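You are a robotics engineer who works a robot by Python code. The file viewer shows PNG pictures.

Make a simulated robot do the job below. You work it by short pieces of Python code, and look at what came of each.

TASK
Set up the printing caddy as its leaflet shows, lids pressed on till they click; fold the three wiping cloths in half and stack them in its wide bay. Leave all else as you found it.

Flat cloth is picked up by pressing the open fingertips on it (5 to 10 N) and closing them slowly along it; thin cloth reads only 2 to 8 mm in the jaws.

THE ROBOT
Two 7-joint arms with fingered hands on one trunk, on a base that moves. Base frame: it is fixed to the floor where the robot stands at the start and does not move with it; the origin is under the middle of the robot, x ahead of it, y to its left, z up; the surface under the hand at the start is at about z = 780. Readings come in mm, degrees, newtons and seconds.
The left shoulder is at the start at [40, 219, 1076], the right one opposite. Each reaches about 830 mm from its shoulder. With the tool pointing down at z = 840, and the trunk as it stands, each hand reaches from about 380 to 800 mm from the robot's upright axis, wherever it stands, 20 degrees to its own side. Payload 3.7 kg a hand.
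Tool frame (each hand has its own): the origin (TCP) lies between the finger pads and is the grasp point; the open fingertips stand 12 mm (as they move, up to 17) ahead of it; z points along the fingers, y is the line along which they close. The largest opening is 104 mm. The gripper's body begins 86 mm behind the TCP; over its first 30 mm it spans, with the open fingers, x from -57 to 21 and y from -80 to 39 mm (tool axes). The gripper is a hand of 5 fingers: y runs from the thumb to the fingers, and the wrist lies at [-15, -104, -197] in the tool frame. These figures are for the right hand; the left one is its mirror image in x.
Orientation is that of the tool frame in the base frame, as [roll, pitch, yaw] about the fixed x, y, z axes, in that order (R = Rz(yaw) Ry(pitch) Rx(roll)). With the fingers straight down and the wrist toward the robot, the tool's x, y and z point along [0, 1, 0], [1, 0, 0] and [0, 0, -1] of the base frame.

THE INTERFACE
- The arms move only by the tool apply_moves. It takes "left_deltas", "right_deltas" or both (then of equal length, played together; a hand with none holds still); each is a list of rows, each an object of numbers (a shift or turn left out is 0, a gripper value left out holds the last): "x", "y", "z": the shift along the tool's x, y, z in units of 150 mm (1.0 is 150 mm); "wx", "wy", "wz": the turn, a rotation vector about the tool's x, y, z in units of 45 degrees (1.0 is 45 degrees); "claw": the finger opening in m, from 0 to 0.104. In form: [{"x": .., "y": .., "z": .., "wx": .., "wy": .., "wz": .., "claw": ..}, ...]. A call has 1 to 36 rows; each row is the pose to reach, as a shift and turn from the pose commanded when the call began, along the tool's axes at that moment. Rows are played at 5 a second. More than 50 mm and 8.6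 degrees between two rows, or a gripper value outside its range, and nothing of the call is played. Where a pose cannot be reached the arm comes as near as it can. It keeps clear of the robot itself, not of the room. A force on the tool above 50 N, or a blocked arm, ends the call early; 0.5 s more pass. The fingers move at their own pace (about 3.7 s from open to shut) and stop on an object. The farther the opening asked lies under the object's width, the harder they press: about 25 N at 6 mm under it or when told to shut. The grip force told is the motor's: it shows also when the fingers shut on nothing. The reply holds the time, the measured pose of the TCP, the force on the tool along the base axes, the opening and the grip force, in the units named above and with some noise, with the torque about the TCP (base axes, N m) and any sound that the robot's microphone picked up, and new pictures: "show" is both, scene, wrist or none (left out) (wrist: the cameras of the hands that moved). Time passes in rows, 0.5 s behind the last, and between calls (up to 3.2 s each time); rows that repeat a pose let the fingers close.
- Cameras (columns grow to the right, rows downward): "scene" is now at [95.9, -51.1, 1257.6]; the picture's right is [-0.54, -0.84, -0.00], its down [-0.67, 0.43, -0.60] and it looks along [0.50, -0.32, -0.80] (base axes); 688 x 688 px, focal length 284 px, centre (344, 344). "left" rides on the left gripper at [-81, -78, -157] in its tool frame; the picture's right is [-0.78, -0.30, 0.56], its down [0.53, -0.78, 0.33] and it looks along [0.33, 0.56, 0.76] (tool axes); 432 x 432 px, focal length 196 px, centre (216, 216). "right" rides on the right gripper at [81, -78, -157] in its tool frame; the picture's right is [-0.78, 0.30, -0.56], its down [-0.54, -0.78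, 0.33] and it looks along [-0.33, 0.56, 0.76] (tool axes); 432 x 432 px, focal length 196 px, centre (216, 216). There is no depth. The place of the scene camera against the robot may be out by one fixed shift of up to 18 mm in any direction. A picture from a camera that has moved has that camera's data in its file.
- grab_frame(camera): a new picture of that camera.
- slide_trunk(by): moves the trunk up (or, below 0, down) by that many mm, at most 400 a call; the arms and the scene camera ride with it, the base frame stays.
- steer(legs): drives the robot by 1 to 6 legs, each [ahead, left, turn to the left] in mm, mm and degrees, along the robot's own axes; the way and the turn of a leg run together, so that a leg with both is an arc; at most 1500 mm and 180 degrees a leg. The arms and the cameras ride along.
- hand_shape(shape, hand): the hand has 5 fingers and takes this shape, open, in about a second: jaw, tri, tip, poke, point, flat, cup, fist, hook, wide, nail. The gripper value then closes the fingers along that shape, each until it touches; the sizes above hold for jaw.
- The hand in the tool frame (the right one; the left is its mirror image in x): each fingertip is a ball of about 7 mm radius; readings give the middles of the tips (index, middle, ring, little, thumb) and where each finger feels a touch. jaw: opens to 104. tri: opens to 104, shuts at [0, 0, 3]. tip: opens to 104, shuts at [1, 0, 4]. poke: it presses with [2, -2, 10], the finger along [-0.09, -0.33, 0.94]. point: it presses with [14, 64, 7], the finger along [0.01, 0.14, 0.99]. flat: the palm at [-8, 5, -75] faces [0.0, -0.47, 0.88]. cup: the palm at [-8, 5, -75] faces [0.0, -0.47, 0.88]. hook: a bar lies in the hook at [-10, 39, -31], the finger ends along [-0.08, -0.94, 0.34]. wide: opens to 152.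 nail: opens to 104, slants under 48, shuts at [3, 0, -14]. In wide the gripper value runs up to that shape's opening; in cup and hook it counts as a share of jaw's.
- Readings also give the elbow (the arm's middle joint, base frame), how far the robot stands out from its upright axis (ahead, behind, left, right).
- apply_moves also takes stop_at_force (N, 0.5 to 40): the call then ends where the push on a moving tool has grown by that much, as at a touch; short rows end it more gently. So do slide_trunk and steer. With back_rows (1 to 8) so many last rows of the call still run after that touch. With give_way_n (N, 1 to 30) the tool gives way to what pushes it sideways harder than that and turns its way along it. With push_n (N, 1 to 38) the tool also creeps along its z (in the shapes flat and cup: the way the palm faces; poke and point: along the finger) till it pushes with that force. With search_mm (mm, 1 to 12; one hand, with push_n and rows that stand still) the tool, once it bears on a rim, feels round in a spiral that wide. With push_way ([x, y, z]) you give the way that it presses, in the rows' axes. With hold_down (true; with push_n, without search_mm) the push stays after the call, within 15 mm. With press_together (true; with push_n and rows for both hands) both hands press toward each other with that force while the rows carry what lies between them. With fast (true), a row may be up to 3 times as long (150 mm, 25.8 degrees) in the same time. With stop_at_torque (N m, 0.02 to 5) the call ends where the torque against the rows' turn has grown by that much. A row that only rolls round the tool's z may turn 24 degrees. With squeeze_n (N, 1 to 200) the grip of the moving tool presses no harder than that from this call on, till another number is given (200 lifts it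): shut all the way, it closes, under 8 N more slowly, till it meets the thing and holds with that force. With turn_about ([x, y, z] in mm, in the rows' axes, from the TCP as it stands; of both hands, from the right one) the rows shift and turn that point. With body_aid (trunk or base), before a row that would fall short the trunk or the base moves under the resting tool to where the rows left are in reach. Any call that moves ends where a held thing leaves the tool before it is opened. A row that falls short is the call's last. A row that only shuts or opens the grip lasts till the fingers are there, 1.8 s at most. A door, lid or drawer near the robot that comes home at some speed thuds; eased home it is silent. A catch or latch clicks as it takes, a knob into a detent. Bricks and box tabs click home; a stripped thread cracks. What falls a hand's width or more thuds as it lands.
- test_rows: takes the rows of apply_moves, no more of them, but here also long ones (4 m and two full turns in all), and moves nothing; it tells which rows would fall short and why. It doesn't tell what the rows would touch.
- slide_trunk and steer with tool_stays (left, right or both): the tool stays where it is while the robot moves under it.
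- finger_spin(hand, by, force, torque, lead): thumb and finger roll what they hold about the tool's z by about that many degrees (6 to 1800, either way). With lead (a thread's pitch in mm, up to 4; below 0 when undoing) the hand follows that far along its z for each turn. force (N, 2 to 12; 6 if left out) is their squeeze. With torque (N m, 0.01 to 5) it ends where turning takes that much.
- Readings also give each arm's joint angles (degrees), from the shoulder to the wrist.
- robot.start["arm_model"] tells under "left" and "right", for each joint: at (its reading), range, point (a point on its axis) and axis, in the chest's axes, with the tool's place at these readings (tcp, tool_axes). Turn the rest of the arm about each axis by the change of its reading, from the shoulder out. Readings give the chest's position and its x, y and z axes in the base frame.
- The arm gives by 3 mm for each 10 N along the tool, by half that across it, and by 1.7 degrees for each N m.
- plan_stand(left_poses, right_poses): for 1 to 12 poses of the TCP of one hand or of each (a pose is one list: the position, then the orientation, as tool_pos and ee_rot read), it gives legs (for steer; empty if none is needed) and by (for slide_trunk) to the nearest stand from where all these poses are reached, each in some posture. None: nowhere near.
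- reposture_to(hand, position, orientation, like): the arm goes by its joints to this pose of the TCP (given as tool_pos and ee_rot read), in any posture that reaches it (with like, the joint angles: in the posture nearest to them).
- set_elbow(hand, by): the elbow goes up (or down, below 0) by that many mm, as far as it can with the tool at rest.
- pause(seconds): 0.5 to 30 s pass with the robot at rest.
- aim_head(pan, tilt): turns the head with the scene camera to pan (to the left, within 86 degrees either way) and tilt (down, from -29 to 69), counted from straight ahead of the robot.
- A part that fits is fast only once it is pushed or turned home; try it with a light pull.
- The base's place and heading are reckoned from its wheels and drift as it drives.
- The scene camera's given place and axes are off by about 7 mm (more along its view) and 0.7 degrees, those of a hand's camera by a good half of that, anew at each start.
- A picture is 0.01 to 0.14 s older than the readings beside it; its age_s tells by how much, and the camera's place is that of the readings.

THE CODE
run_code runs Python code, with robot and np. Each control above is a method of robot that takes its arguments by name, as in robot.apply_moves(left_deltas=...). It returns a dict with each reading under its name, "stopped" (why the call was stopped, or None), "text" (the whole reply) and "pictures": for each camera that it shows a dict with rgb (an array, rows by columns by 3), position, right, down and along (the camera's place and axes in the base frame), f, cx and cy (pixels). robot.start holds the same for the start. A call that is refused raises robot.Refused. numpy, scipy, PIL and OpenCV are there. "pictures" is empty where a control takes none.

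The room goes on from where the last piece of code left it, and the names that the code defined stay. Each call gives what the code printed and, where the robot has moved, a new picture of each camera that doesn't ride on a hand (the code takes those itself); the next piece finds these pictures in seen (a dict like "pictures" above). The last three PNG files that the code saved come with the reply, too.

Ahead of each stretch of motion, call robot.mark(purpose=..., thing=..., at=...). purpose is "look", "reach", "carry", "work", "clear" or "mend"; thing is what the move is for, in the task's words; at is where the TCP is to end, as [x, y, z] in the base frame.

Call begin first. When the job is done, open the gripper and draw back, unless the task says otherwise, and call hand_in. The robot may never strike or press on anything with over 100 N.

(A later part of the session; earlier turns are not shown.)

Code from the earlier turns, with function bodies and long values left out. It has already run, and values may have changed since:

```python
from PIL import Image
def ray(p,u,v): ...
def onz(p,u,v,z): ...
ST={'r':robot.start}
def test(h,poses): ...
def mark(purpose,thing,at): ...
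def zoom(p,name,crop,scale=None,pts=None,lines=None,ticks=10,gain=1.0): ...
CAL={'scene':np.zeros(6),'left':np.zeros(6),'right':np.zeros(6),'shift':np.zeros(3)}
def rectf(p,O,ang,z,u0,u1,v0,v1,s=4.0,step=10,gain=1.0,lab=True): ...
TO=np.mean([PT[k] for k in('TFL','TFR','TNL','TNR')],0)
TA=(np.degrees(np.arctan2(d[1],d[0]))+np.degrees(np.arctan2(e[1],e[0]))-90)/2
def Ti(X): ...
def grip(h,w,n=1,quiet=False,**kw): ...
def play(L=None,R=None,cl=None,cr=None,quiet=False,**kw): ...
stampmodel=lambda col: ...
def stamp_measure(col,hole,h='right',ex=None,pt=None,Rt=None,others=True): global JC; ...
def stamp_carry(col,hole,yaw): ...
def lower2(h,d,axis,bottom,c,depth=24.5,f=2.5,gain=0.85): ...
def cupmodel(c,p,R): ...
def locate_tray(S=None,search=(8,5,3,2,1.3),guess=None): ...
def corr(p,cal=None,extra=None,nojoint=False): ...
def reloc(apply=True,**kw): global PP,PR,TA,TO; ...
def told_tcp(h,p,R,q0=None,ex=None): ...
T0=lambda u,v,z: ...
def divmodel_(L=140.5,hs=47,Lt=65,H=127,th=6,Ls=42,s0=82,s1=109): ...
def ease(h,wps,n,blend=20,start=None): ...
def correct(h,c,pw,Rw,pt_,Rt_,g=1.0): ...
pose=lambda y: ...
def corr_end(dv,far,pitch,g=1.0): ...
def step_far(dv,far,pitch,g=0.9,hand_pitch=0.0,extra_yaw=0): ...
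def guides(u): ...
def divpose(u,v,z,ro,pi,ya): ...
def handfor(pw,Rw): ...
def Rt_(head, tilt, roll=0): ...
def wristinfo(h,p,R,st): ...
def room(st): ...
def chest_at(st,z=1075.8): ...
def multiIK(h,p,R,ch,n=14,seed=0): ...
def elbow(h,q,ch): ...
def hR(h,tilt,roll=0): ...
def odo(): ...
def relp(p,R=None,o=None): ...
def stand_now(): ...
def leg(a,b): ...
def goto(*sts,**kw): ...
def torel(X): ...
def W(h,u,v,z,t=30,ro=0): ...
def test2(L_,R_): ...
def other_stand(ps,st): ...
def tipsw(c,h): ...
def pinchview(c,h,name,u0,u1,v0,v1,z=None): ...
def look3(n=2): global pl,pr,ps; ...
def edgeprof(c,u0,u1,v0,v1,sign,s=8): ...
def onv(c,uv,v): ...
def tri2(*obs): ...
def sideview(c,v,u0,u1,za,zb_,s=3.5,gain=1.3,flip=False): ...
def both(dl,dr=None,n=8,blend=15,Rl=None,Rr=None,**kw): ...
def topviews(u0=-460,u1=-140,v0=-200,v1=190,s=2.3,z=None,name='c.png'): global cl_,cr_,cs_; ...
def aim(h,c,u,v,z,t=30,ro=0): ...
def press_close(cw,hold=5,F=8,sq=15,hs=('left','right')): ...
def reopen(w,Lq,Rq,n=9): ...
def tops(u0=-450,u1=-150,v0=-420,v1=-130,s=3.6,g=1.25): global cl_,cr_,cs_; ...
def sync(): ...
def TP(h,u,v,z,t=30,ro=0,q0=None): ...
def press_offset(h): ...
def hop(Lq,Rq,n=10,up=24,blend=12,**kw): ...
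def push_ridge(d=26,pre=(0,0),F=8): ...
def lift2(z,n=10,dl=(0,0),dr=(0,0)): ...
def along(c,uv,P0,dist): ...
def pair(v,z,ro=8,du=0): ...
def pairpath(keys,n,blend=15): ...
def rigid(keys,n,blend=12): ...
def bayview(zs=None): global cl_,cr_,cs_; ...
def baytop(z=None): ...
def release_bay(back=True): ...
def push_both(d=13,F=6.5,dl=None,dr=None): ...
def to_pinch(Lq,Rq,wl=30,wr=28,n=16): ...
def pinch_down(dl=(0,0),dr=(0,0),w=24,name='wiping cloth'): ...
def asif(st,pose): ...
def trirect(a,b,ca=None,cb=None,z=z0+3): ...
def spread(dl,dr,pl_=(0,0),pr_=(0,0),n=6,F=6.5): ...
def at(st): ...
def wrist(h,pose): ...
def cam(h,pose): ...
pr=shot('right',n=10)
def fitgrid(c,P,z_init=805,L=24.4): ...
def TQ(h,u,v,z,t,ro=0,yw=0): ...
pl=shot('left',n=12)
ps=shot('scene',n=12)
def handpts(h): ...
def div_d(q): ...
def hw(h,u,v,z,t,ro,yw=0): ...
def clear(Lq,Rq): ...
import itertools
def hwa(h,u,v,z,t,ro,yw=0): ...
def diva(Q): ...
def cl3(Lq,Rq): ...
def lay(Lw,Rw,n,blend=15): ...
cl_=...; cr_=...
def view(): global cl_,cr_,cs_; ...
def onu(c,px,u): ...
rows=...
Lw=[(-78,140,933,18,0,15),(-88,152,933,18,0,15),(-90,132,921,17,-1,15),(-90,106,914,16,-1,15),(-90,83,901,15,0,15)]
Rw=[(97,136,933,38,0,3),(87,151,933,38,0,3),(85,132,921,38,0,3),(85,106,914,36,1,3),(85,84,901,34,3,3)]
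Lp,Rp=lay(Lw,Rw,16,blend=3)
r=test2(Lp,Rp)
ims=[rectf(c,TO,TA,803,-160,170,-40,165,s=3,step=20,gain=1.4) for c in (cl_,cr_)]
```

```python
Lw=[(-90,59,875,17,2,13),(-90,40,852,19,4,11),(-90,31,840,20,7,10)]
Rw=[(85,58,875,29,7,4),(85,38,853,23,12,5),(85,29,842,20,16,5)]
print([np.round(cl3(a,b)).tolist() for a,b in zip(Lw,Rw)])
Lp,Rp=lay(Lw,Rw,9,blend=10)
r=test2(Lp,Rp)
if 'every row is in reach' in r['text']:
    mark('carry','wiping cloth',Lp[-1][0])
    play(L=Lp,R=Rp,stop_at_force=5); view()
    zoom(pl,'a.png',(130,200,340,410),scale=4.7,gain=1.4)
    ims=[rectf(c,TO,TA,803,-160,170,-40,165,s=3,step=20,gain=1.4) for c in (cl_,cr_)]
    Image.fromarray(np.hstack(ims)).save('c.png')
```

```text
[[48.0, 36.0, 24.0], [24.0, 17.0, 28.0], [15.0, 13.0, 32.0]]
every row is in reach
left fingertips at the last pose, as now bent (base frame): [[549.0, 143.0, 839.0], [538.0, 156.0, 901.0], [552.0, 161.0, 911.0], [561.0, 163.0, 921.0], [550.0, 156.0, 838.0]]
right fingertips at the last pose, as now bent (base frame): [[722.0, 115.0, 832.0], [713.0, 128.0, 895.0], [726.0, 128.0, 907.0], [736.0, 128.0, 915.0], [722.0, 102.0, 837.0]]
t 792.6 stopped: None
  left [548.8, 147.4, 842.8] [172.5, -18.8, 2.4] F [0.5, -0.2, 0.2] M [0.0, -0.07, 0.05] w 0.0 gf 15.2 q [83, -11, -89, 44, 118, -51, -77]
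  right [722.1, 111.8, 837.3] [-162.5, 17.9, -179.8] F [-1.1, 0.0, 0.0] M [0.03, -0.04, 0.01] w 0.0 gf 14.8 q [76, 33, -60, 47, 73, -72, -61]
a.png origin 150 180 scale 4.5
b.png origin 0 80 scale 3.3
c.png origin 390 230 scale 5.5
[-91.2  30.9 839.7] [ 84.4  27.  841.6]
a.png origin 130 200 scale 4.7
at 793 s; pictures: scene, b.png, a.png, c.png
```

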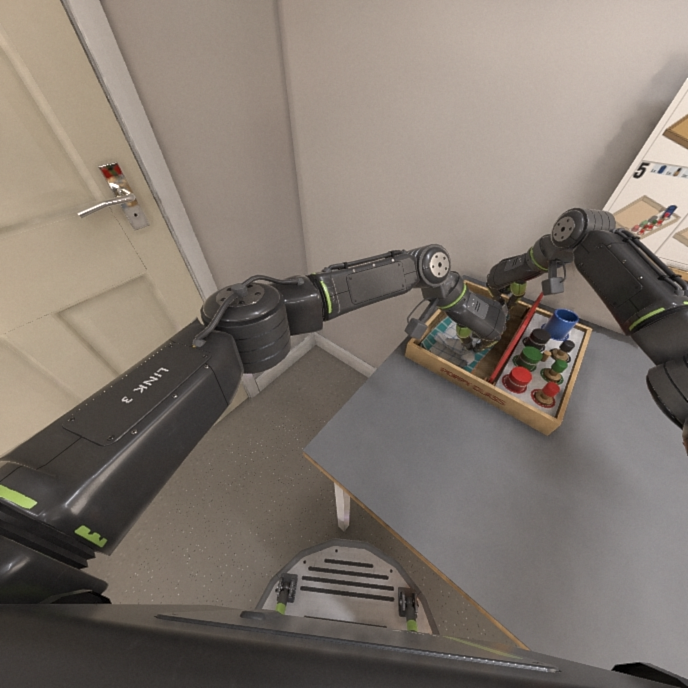

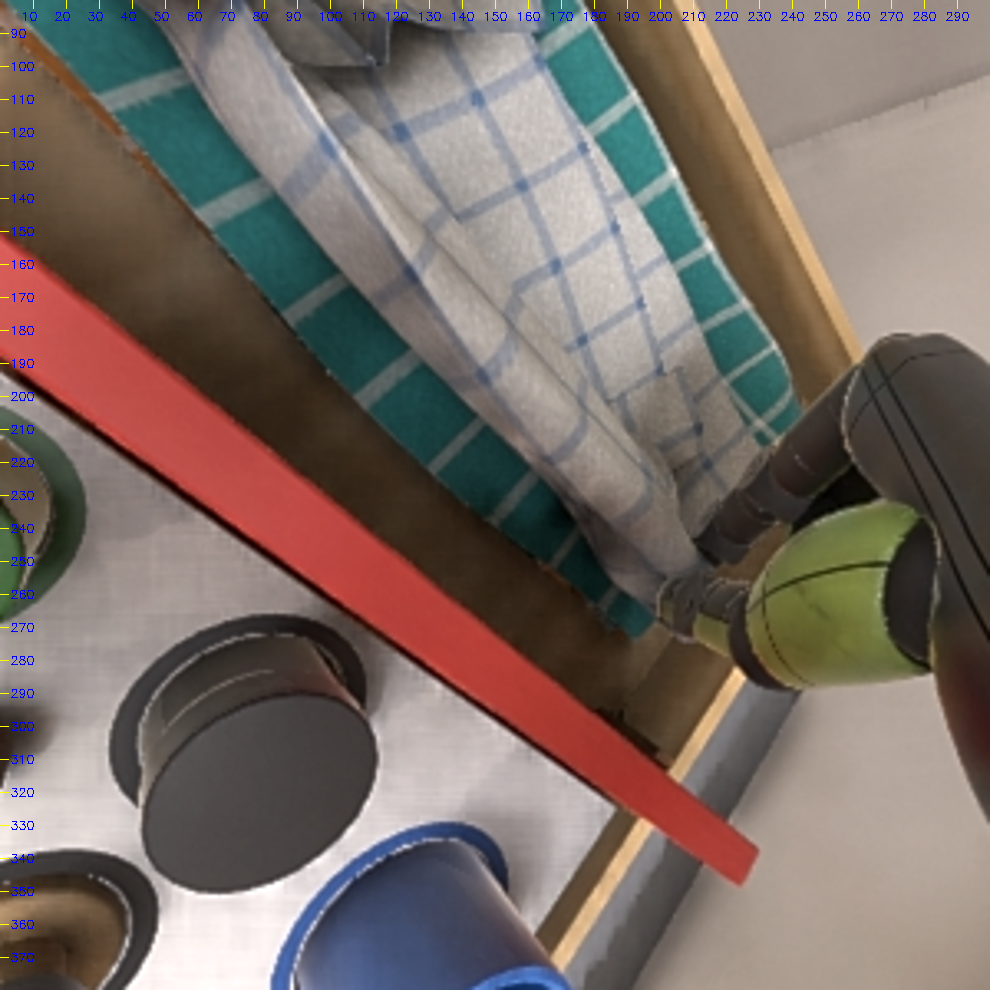

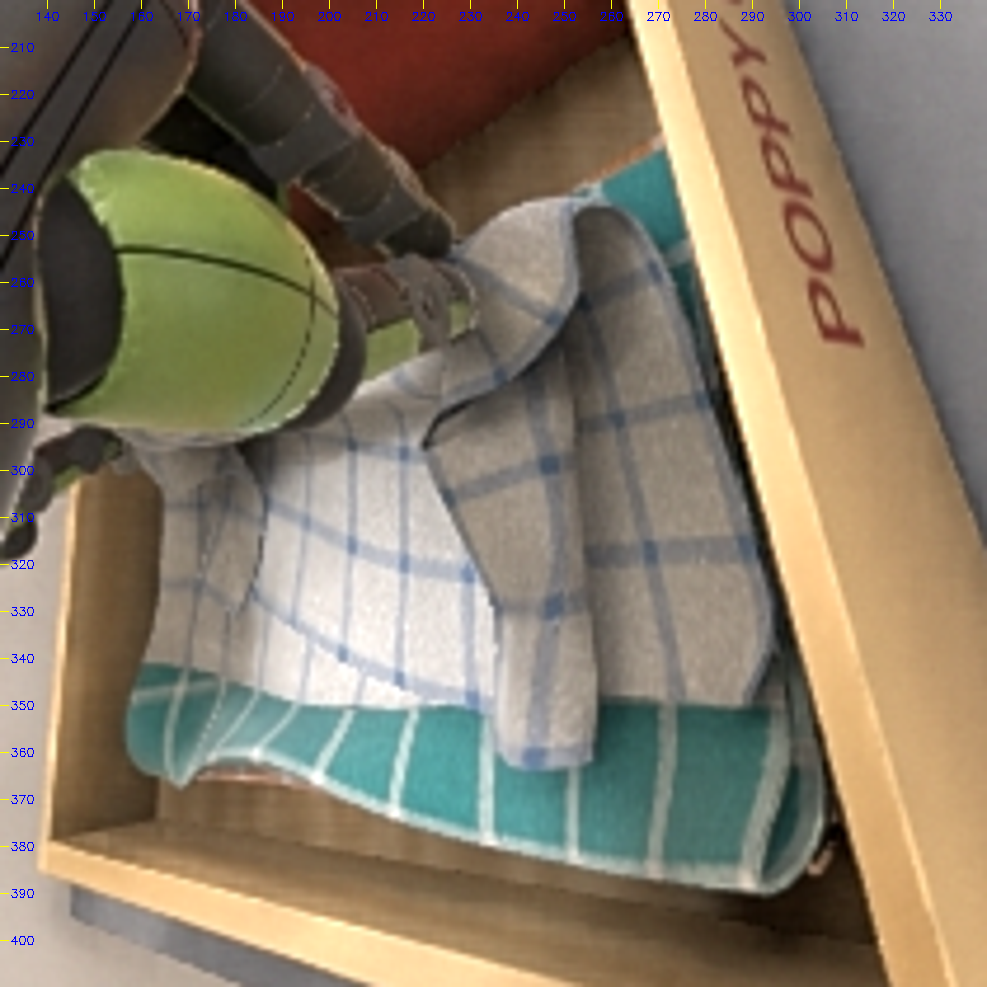

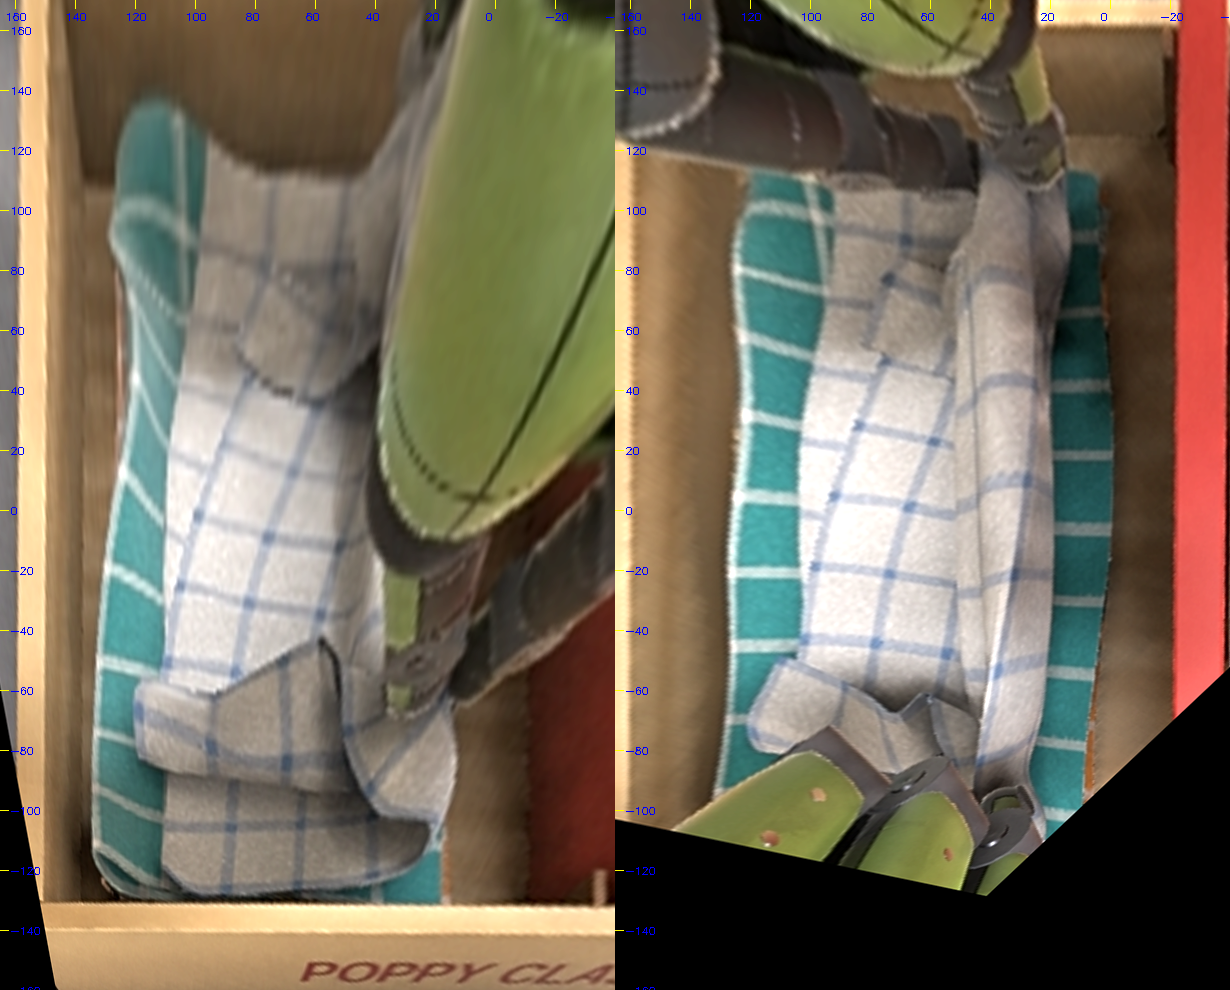

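```python
for v,z in ((30,822),(22,825),(14,822),(8,818)):
    res=[]
    for tl,rl,yl,tr,rr,yr in itertools.product((15,20,30),(5,10,15,20,25,30),(0,9),(5,10,15,20,25),(10,15,20,25,30,35,40),(0,5,10)):
        c=cl3((-90,v,z,tl,rl,yl),(85,v,z,tr,rr,yr))
        if min(c[0],c[1])>11 and c[2]>15: res.append((rl+rr+abs(rl-rr)*0.5-0.1*tr,np.round(c).tolist(),(tl,rl,yl,tr,rr,yr)))
    res.sort(key=lambda x:x[0]); print(v,z,[(x[1],x[2]) for x in res[:3]])
print('near flap edge',tri2((cl_,(220,295)),(cr_,(117,99))),tri2((cl_,(236,360)),(cr_,(163,89))))
print('far flap tip',tri2((cl_,(180,331)),(cr_,(206,191))))
```

```text
30 822 [([15.0, 11.0, 26.0], (15, 5, 0, 15, 15, 0)), ([11.0, 11.0, 26.0], (15, 5, 9, 15, 15, 0)), ([15.0, 11.0, 30.0], (20, 5, 0, 15, 15, 0))]
22 825 [([12.0, 12.0, 26.0], (15, 10, 0, 15, 20, 0)), ([11.0, 12.0, 30.0], (20, 10, 0, 15, 20, 0)), ([12.0, 13.0, 39.0], (15, 10, 0, 10, 20, 0))]
14 822 [([13.0, 11.0, 19.0], (15, 20, 0, 20, 25, 0)), ([13.0, 11.0, 22.0], (20, 20, 0, 20, 25, 0)), ([12.0, 11.0, 33.0], (30, 20, 0, 20, 25, 0))]
8 818 [([12.0, 11.0, 19.0], (15, 25, 0, 20, 30, 0)), ([12.0, 11.0, 31.0], (15, 25, 0, 20, 30, 5)), ([12.0, 11.0, 22.0], (20, 25, 0, 20, 30, 0))]
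near flap edge (array([-59.1,  59.3, 814.2]), [np.float64(2.1), np.float64(3.0)]) (array([-49.3, 116.9, 794.2]), [np.float64(3.2), np.float64(2.8)])
far flap tip (array([ 56.2,  85.3, 801.4]), [np.float64(1.4), np.float64(1.5)])
at 793 s; pictures: none, as the robot has not moved
```

```python
Lw=[(-90,20,830,20,15,8),(-90,12,821,20,22,6)]
Rw=[(85,22,831,19,20,4),(85,17,823,17,25,3)]
print([np.round(cl3(a,b)).tolist() for a,b in zip(Lw,Rw)])
Lp,Rp=lay(Lw,Rw,5,blend=10)
r=test2(Lp,Rp)
if 'every row is in reach' in r['text']:
    mark('carry','wiping cloth',Lp[-1][0])
    r=play(L=Lp,R=Rp,stop_at_force=4); view()
    zoom(pl,'a.png',(130,220,340,430),scale=4.7,gain=1.4)
    ims=[rectf(c,TO,TA,803,-160,170,-40,165,s=3,step=20,gain=1.4) for c in (cl_,cr_)]
    Image.fromarray(np.hstack(ims)).save('c.png')
```

```text
[[12.0, 11.0, 33.0], [10.0, 14.0, 36.0]]
every row is in reach
left fingertips at the last pose, as now bent (base frame): [[546.0, 123.0, 822.0], [538.0, 153.0, 878.0], [552.0, 159.0, 886.0], [562.0, 163.0, 895.0], [548.0, 136.0, 817.0]]
right fingertips at the last pose, as now bent (base frame): [[718.0, 103.0, 814.0], [715.0, 126.0, 874.0], [729.0, 127.0, 885.0], [739.0, 127.0, 892.0], [719.0, 91.0, 820.0]]
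t 794.2 stopped: None
  left [546.3, 128.2, 823.0] [156.9, -16.5, 3.0] F [0.2, 0.2, 0.3] M [0.03, -0.05, 0.06] w 0.0 gf 15.4 q [73, -14, -77, 32, 126, -58, -96]
  right [719.2, 100.5, 819.8] [-153.8, 14.1, 179.6] F [-0.7, 0.4, 0.0] M [-0.04, -0.05, 0.01] w 0.0 gf 14.3 q [78, 27, -64, 38, 69, -76, -60]
a.png origin 150 180 scale 4.5
b.png origin 0 80 scale 3.3
c.png origin 390 230 scale 5.5
[-90.4  11.5 820. ] [ 83.8  15.9 823.7]
a.png origin 130 220 scale 4.7
at 794 s; pictures: scene, b.png, a.png, c.png
```

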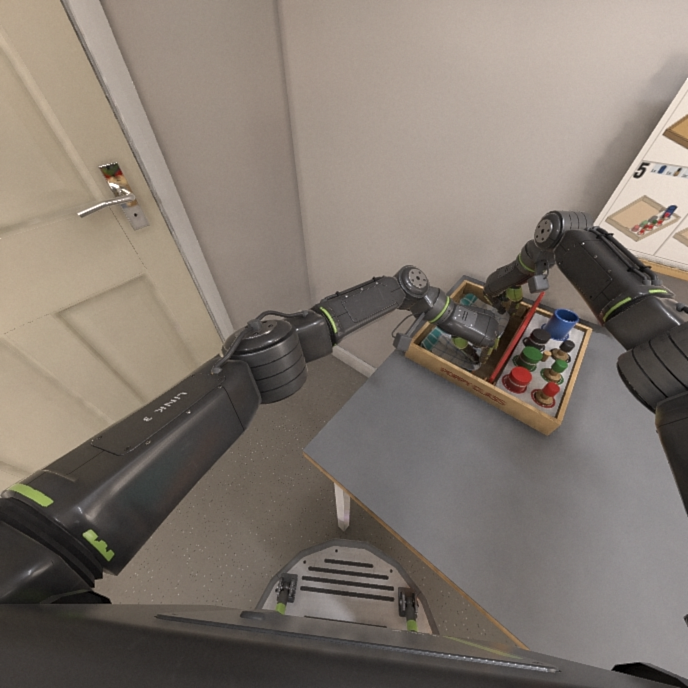

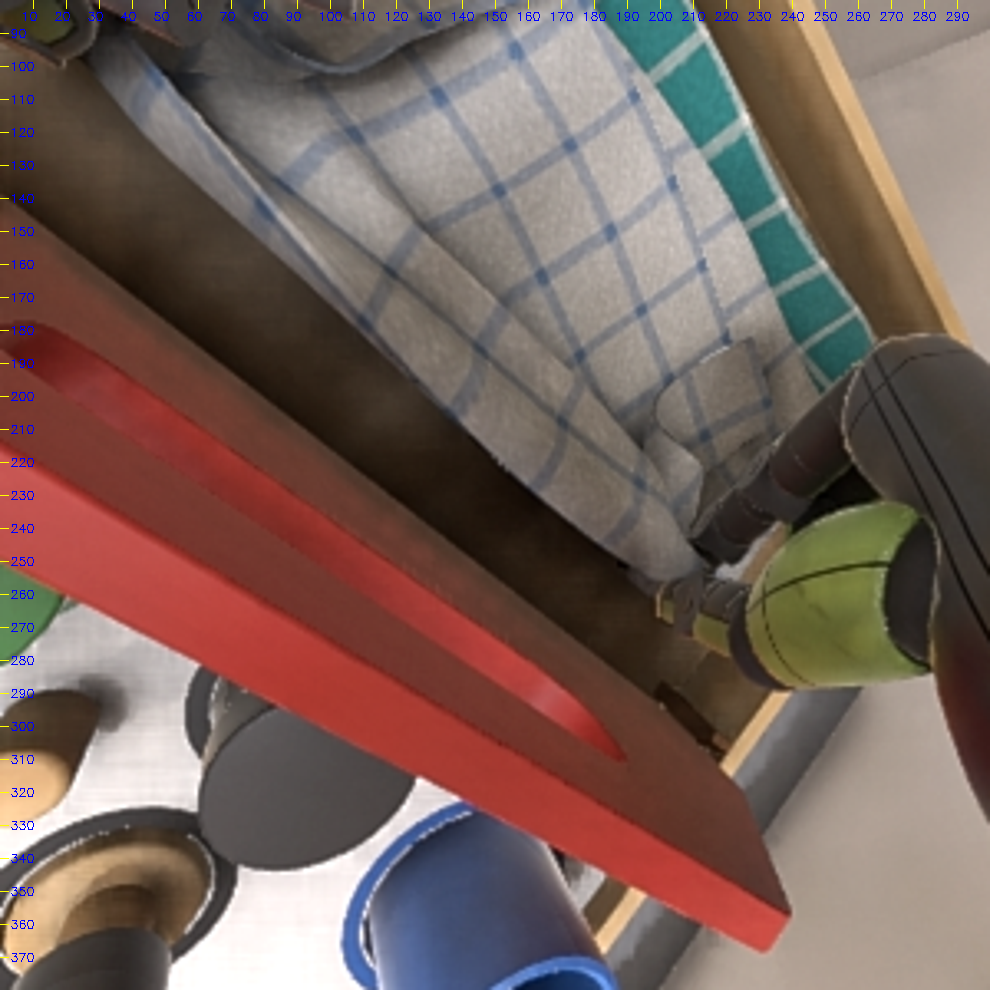

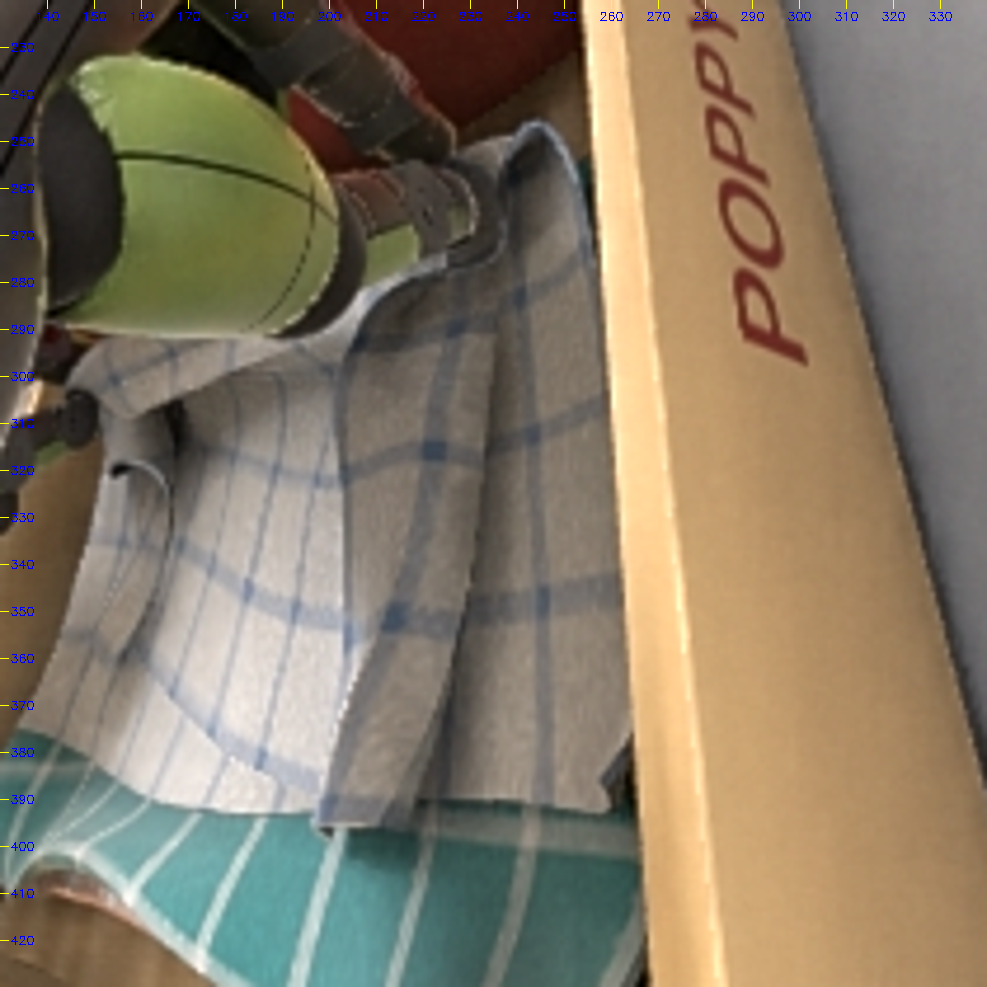

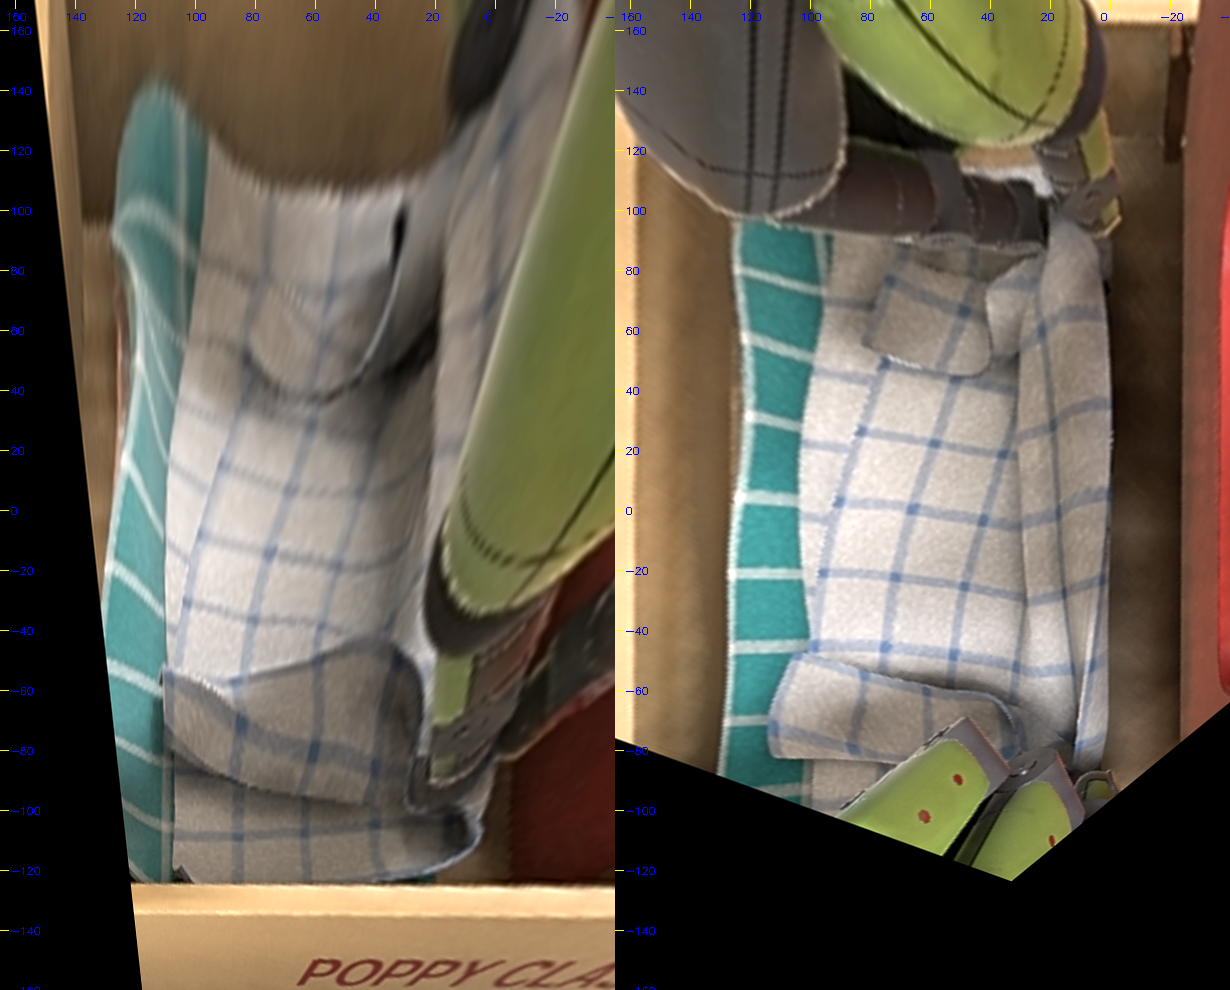

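```python
Lw=[(-90,13,845,20,22,6),(-85,35,875,20,14,4),(-75,70,895,20,4,0)]
Rw=[(85,18,848,17,25,3),(90,35,878,19,18,3),(100,66,900,22,8,3)]
print([np.round(cl3(a,b)).tolist() for a,b in zip(Lw,Rw)])
Lp,Rp=lay(Lw,Rw,10,blend=10)
r=test2(Lp,Rp)
if 'every row is in reach' in r['text']:
    mark('clear','wiping cloth',Lp[-1][0])
    grip('both',16,quiet=True)
    Lp,Rp=lay(Lw,Rw,10,blend=10)
    r=play(L=Lp,R=Rp); view()
    zoom(pl,'a.png',(130,160,360,390),scale=4.3,gain=1.4)
    ims=[rectf(c,TO,TA,803,-160,170,-40,165,s=3,step=20,gain=1.4) for c in (cl_,cr_)]
    Image.fromarray(np.hstack(ims)).save('c.png')
```

```text
[[14.0, 16.0, 37.0], [35.0, 30.0, 34.0], [66.0, 61.0, 33.0]]
IK residual 2.6536407676295584
every row is in reach
left fingertips at the last pose, as now bent (base frame): [[570.0, 177.0, 894.0], [560.0, 191.0, 956.0], [573.0, 192.0, 967.0], [583.0, 192.0, 976.0], [573.0, 191.0, 893.0]]
right fingertips at the last pose, as now bent (base frame): [[743.0, 151.0, 891.0], [730.0, 156.0, 954.0], [743.0, 154.0, 966.0], [752.0, 152.0, 975.0], [743.0, 138.0, 894.0]]
IK residual 2.7337222982464606
t 798.7 stopped: None
  left [570.1, 182.5, 897.5] [175.6, -20.2, -8.7] F [-0.1, 0.1, -0.2] M [-0.02, -0.03, 0.03] w 17.8 gf 0.1 q [92, -22, -100, 14, 144, -72, -102]
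  right [743.0, 146.9, 896.1] [-170.8, 21.3, 175.7] F [-0.1, -0.2, 0.1] M [0.02, -0.03, 0.01] w 17.1 gf 0.0 q [82, 30, -58, 43, 76, -70, -60]
a.png origin 150 180 scale 4.5
b.png origin 0 80 scale 3.3
c.png origin 390 230 scale 5.5
[-76.2  69.8 895.1] [ 98.7  65.1 901. ]
a.png origin 130 160 scale 4.3
at 799 s; pictures: scene, b.png, a.png, c.png
```

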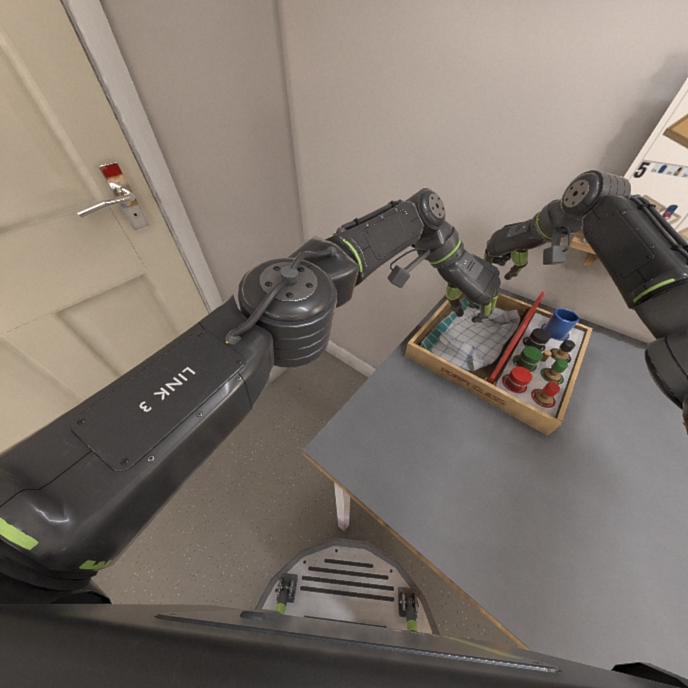

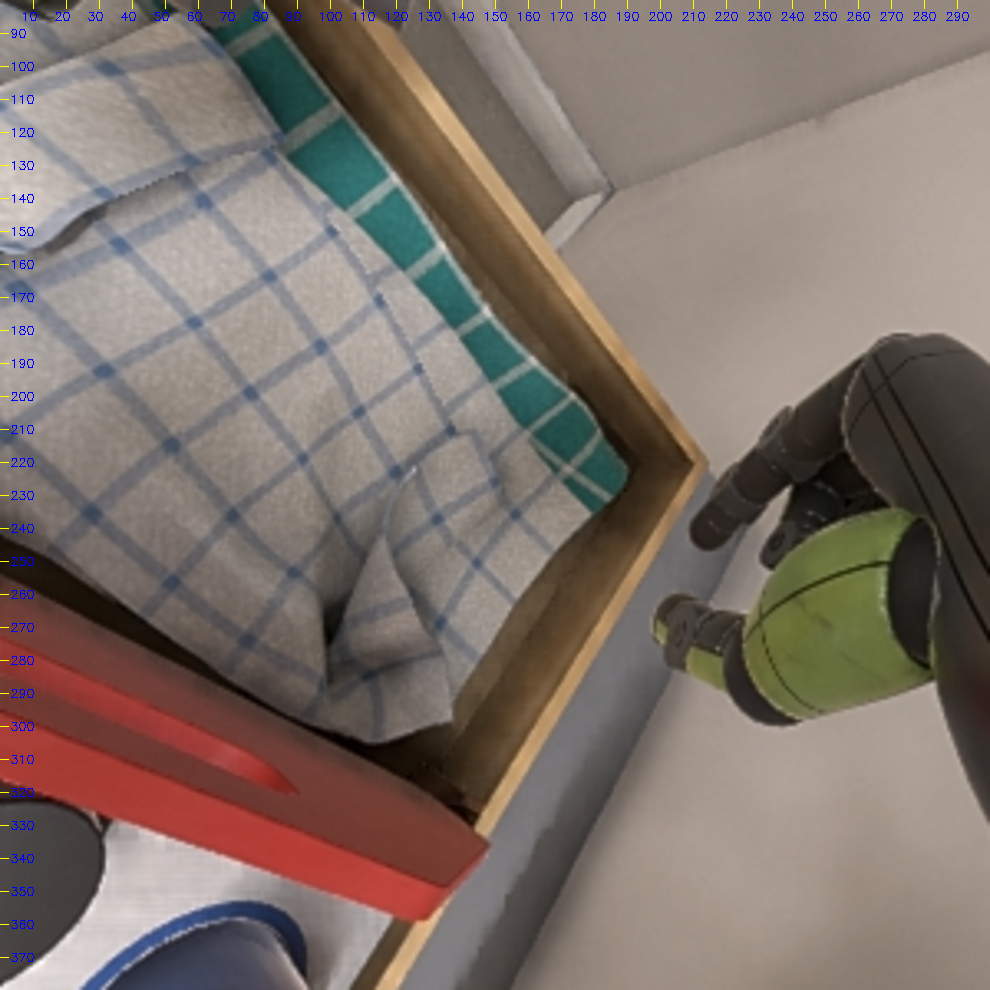

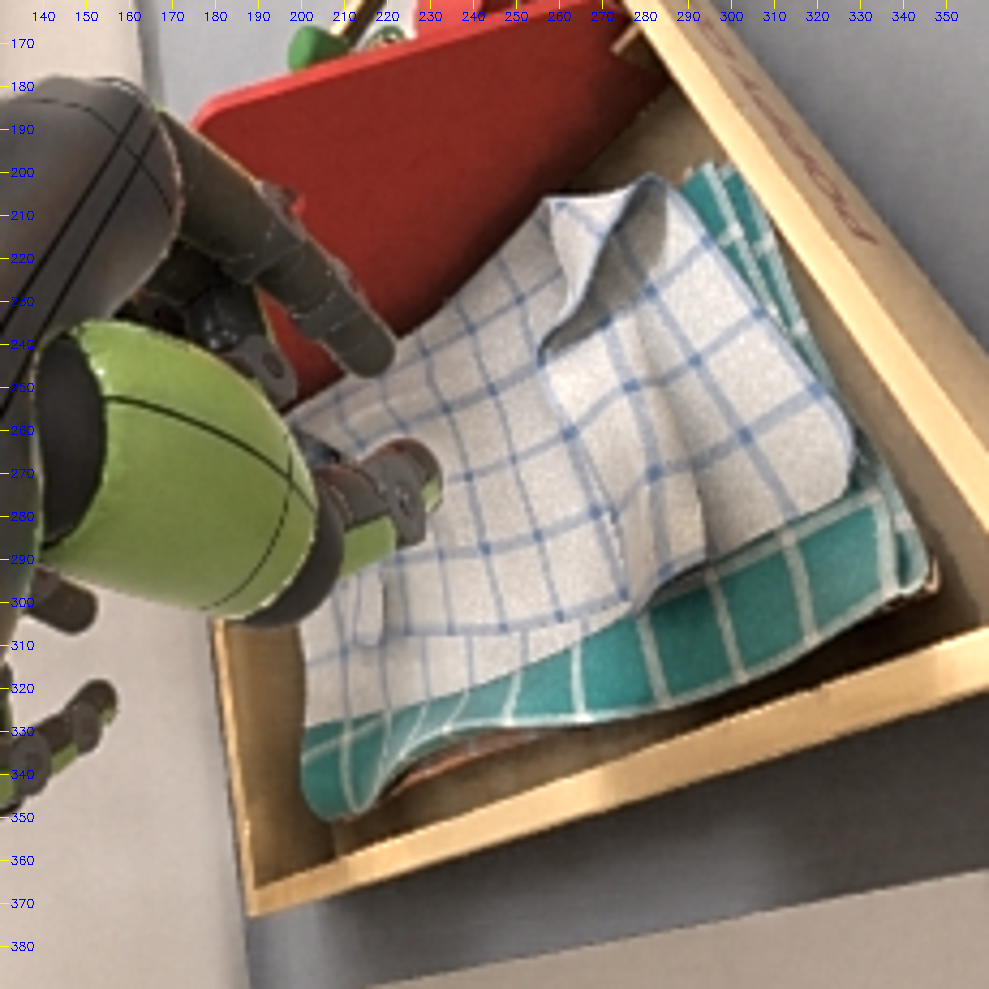

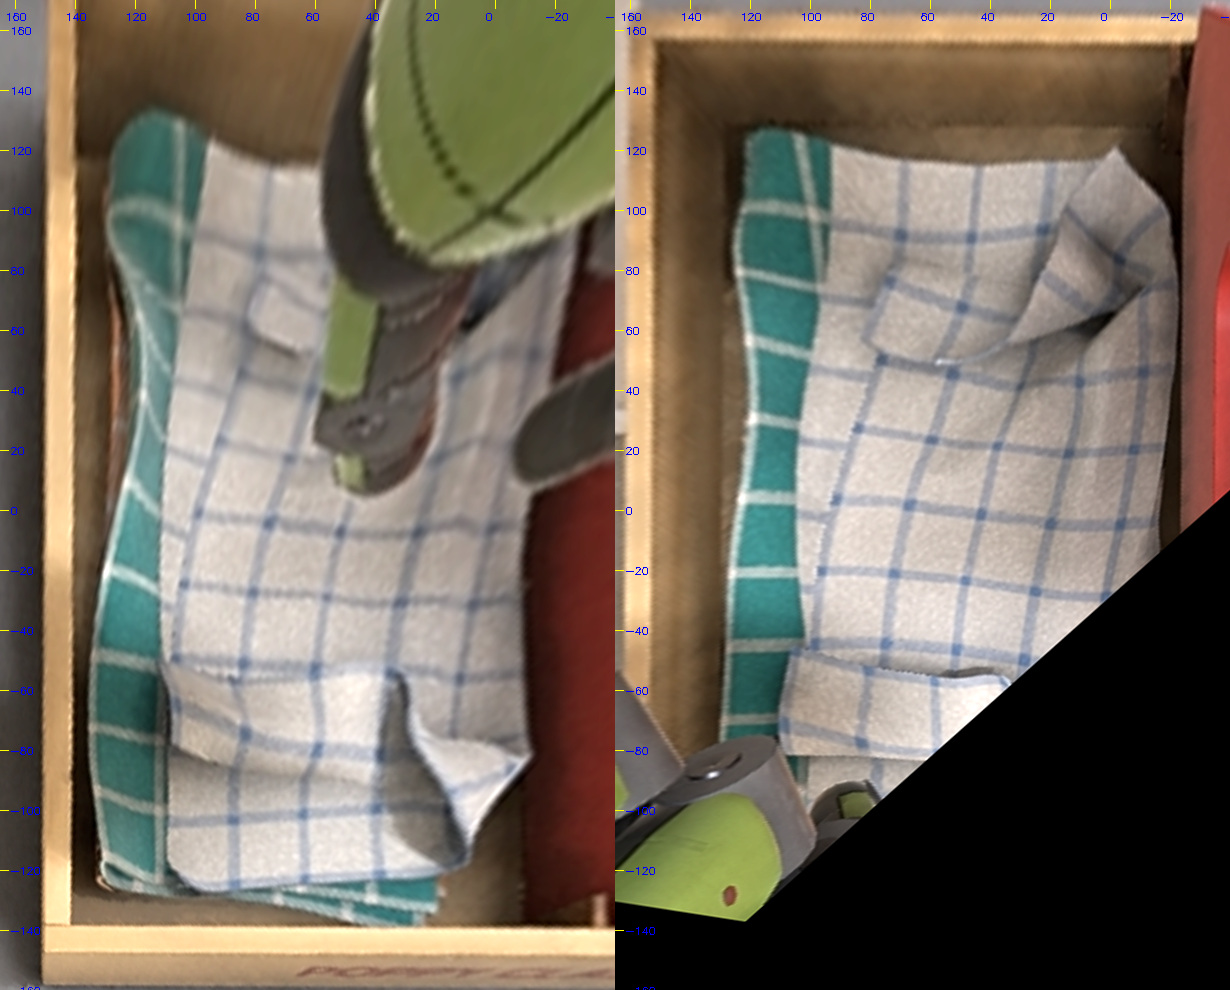

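```python
look3(8); cl_=corr(pl,CAL); cr_=corr(pr,CAL); cs_=corr(ps,CAL)
zoom(ps,'c.png',(415,290,535,385),scale=8.2,gain=1.3)
zoom(pl,'a.png',(235,190,345,310),scale=8.2,gain=1.2)
zoom(pr,'b.png',(75,190,195,310),scale=8.2,gain=1.3)
print(ST['r']['left_joint angles'],ST['r']['left_elbow'],ST['r']['left_fingertips'],ST['r']['right_fingertips'])
for h in ('left','right'): print([ (j['range']) for j in robot.start['arm_model'][h]['joints']] if 'joints' in robot.start['arm_model'][h] else robot.start['arm_model'][h].keys())
```

```text
c.png origin 415 290 scale 8.2
a.png origin 235 190 scale 8.2
b.png origin 75 190 scale 8.2
[91.7, -22.4, -100.4, 13.5, 143.8, -71.6, -101.9] [243.0, 350.9, 1084.1] [[-0.8, 15.2, 3.8], [8.3, -4.8, -46.6], [24.6, -7.1, -56.4], [36.7, -7.3, -62.2], [0.4, -15.1, 2.7]] [[-0.7, 15.8, 3.8], [-7.9, -3.3, -46.3], [-25.4, -7.4, -55.8], [-37.3, -7.8, -62.0], [-0.9, -15.8, 2.7]]
dict_keys(['at', 'range', 'point', 'axis', 'slides', 'tcp', 'tool_axes'])
dict_keys(['at', 'range', 'point', 'axis', 'slides', 'tcp', 'tool_axes'])
at 799 s; pictures: c.png, a.png, b.png
```

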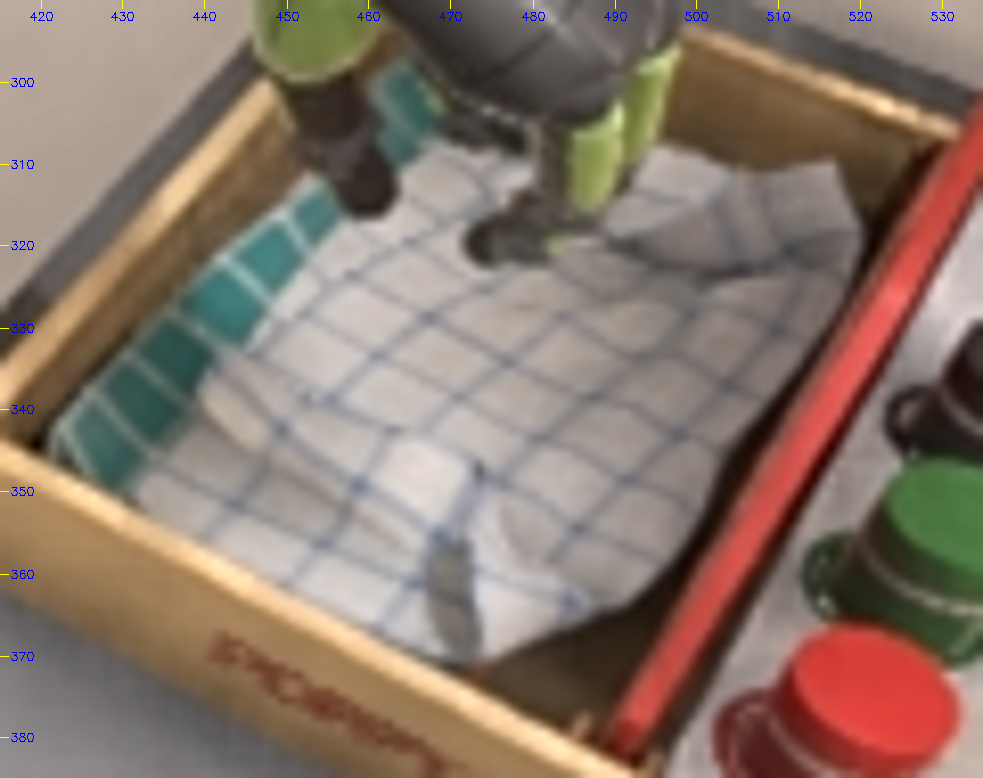

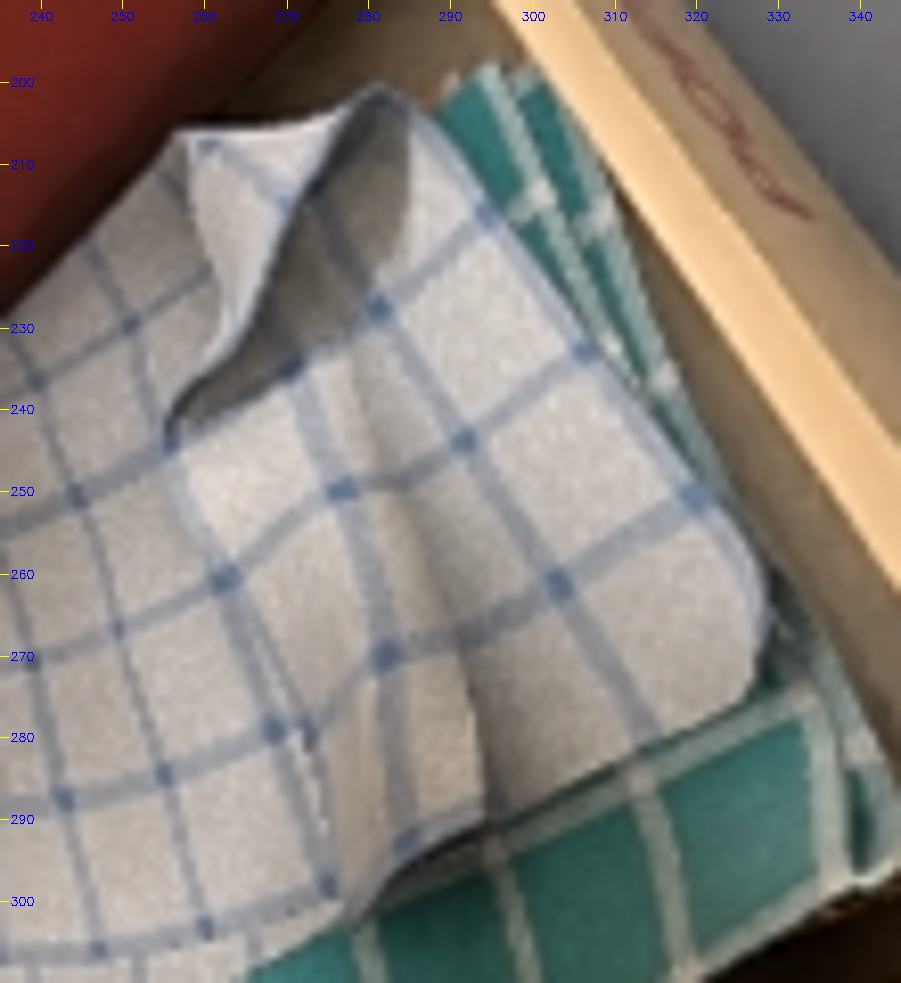

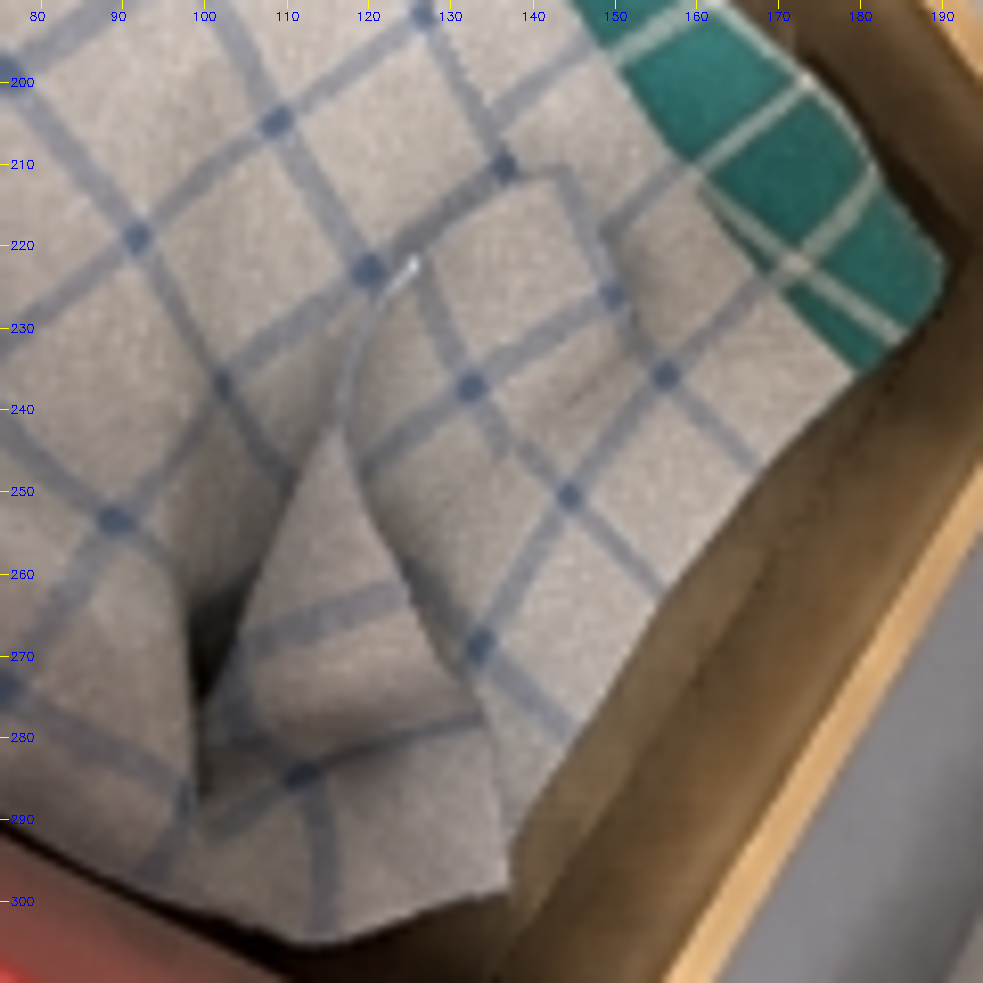

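```python
for n,a,b in (('flat1',(303,261),(444,352)),('flat2',(291.5,244),(455,356.5)),('flap r1l1',(282,270),(449.5,342.5)),('flap r1l2',(276.5,250),(458.5,349)),('scoop',(255.5,243),(473.3,346.5)),('top',(270.5,216),(471,359)),('foldend',(281,201),(473,371)),('pinch',(259,207),(485,363.5)),('up r3l2',(249.5,267),(470,336.5)),('corner',(278,303),(440.5,333))):
    print(n,tri2((cl_,a),(cs_,b)))
print()
for n,a,b in (('r3l0',(275,298.5),(82,126)),('r4l0',(260,303.3),(101,150)),('r5l0',(247,305.7),(115,170.5)),('r3l1',(268.5,279.5),(61.5,141)),('r4l1',(255,284.5),(81.5,163.5)),('r5l1',(243,287.5),(97,185)),('r4l2',(249.5,267),(59,177.5)),('r3l2',(262.5,261),(36,154)),('flap r1l1',(282,270),(33,101)),('far tip',(218,310),(143.5,210.5))):
    print(n,tri2((cl_,a),(cr_,b)))
print()
for n,a,b in (('scoop',(116,243),(489,319.5)),('foldend',(137,298.5),(517,310)),('r9',(111.5,285),(511.5,320)),('r6l2',(92,219),(484,328.5)),('r7l3',(89,253.5),(500,327))):
    print(n,tri2((cr_,a),(cs_,b)))
```

```text
flat1 (array([-96.8,  82.1, 792.7]), [np.float64(1.5), np.float64(0.7)])
flat2 (array([-93.8,  57.6, 792.1]), [np.float64(1.7), np.float64(0.9)])
flap r1l1 (array([-74.2,  82.6, 804.5]), [np.float64(1.2), np.float64(0.6)])
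flap r1l2 (array([-79.1,  58.7, 803.9]), [np.float64(1.0), np.float64(0.5)])
scoop (array([-57.5,  35.7, 809. ]), [np.float64(1.0), np.float64(0.6)])
top (array([-101.1,   24.9,  816.5]), [np.float64(0.4), np.float64(0.2)])
foldend (array([-117. ,   10. ,  804.1]), [np.float64(0.5), np.float64(0.3)])
pinch (array([-89. ,  -2.1, 810.8]), [np.float64(0.4), np.float64(0.2)])
up r3l2 (array([-25.4,  54.4, 801.6]), [np.float64(1.4), np.float64(0.9)])
corner (array([-49.5, 112.3, 798.9]), [np.float64(1.5), np.float64(0.7)])

r3l0 (array([-45.1, 104. , 796. ]), [np.float64(1.3), np.float64(1.8)])
r4l0 (array([-19.2, 100.9, 795.7]), [np.float64(1.0), np.float64(1.3)])
r5l0 (array([  4.6,  95.8, 796.1]), [np.float64(1.0), np.float64(1.2)])
r3l1 (array([-44.4,  79.5, 792.5]), [np.float64(1.2), np.float64(2.0)])
r4l1 (array([-20.3,  76.2, 793.5]), [np.float64(1.0), np.float64(1.5)])
r5l1 (array([  3.7,  70.7, 793.4]), [np.float64(0.9), np.float64(1.3)])
r4l2 (array([-22.6,  51.3, 794.3]), [np.float64(0.9), np.float64(1.7)])
r3l2 (array([-46.9,  54.6, 792.7]), [np.float64(0.9), np.float64(1.8)])
flap r1l1 (array([-76.6,  82.9, 804.8]), [np.float64(1.0), np.float64(1.8)])
far tip (array([ 56.9,  82.9, 806. ]), [np.float64(1.6), np.float64(2.0)])

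scoop (array([ 56.5,  36.7, 804.5]), [np.float64(3.6), np.float64(1.6)])
foldend (array([106. ,  -2. , 824.8]), [np.float64(0.2), np.float64(0.1)])
r9 (array([ 78.2,  -3.1, 813. ]), [np.float64(0.4), np.float64(0.2)])
r6l2 (array([ 21.4,  38.1, 803. ]), [np.float64(0.4), np.float64(0.2)])
r7l3 (array([ 39.8,  10.1, 811. ]), [np.float64(0.5), np.float64(0.2)])
at 799 s; pictures: none, as the robot has not moved
```

```python
Lw=[(-40,64,850,30,0,0),(-33,64,822,30,0,0),(-42,64,813.5,30,0,0),(-116,64,813.5,26,0,0)]
Rq=(99,65,901,22,8,3)
print([np.round(cl3(a,Rq)).tolist() for a in Lw])
Lp=ease('left',[TQ('left',*w) for w in Lw],20,blend=8)
test('left',Lp)
```

```text
[[44.0, 60.0, 51.0], [44.0, 60.0, 75.0], [44.0, 60.0, 84.0], [45.0, 60.0, 109.0]]
IK residual 6.789913797286517
IK residual 14.268503047346712
IK residual 8.232894343148375
left hand would fall short: row 1, 2, 3, 4, 5, 6, 7, 8, 9, 10, 11 (row 1: joint 2 at its end (1 is at the shoulder); short by 5.0 mm and 0.0 degrees; another posture of the arm reaches the last pose; with body_aid the robot looks for a place from which the rows are in reach)
left fingertips at the last pose, as now bent (base frame): [[528.0, 169.0, 812.0], [518.0, 190.0, 862.0], [528.0, 191.0, 878.0], [537.0, 191.0, 888.0], [534.0, 200.0, 814.0]]
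at 799 s; pictures: scene
```

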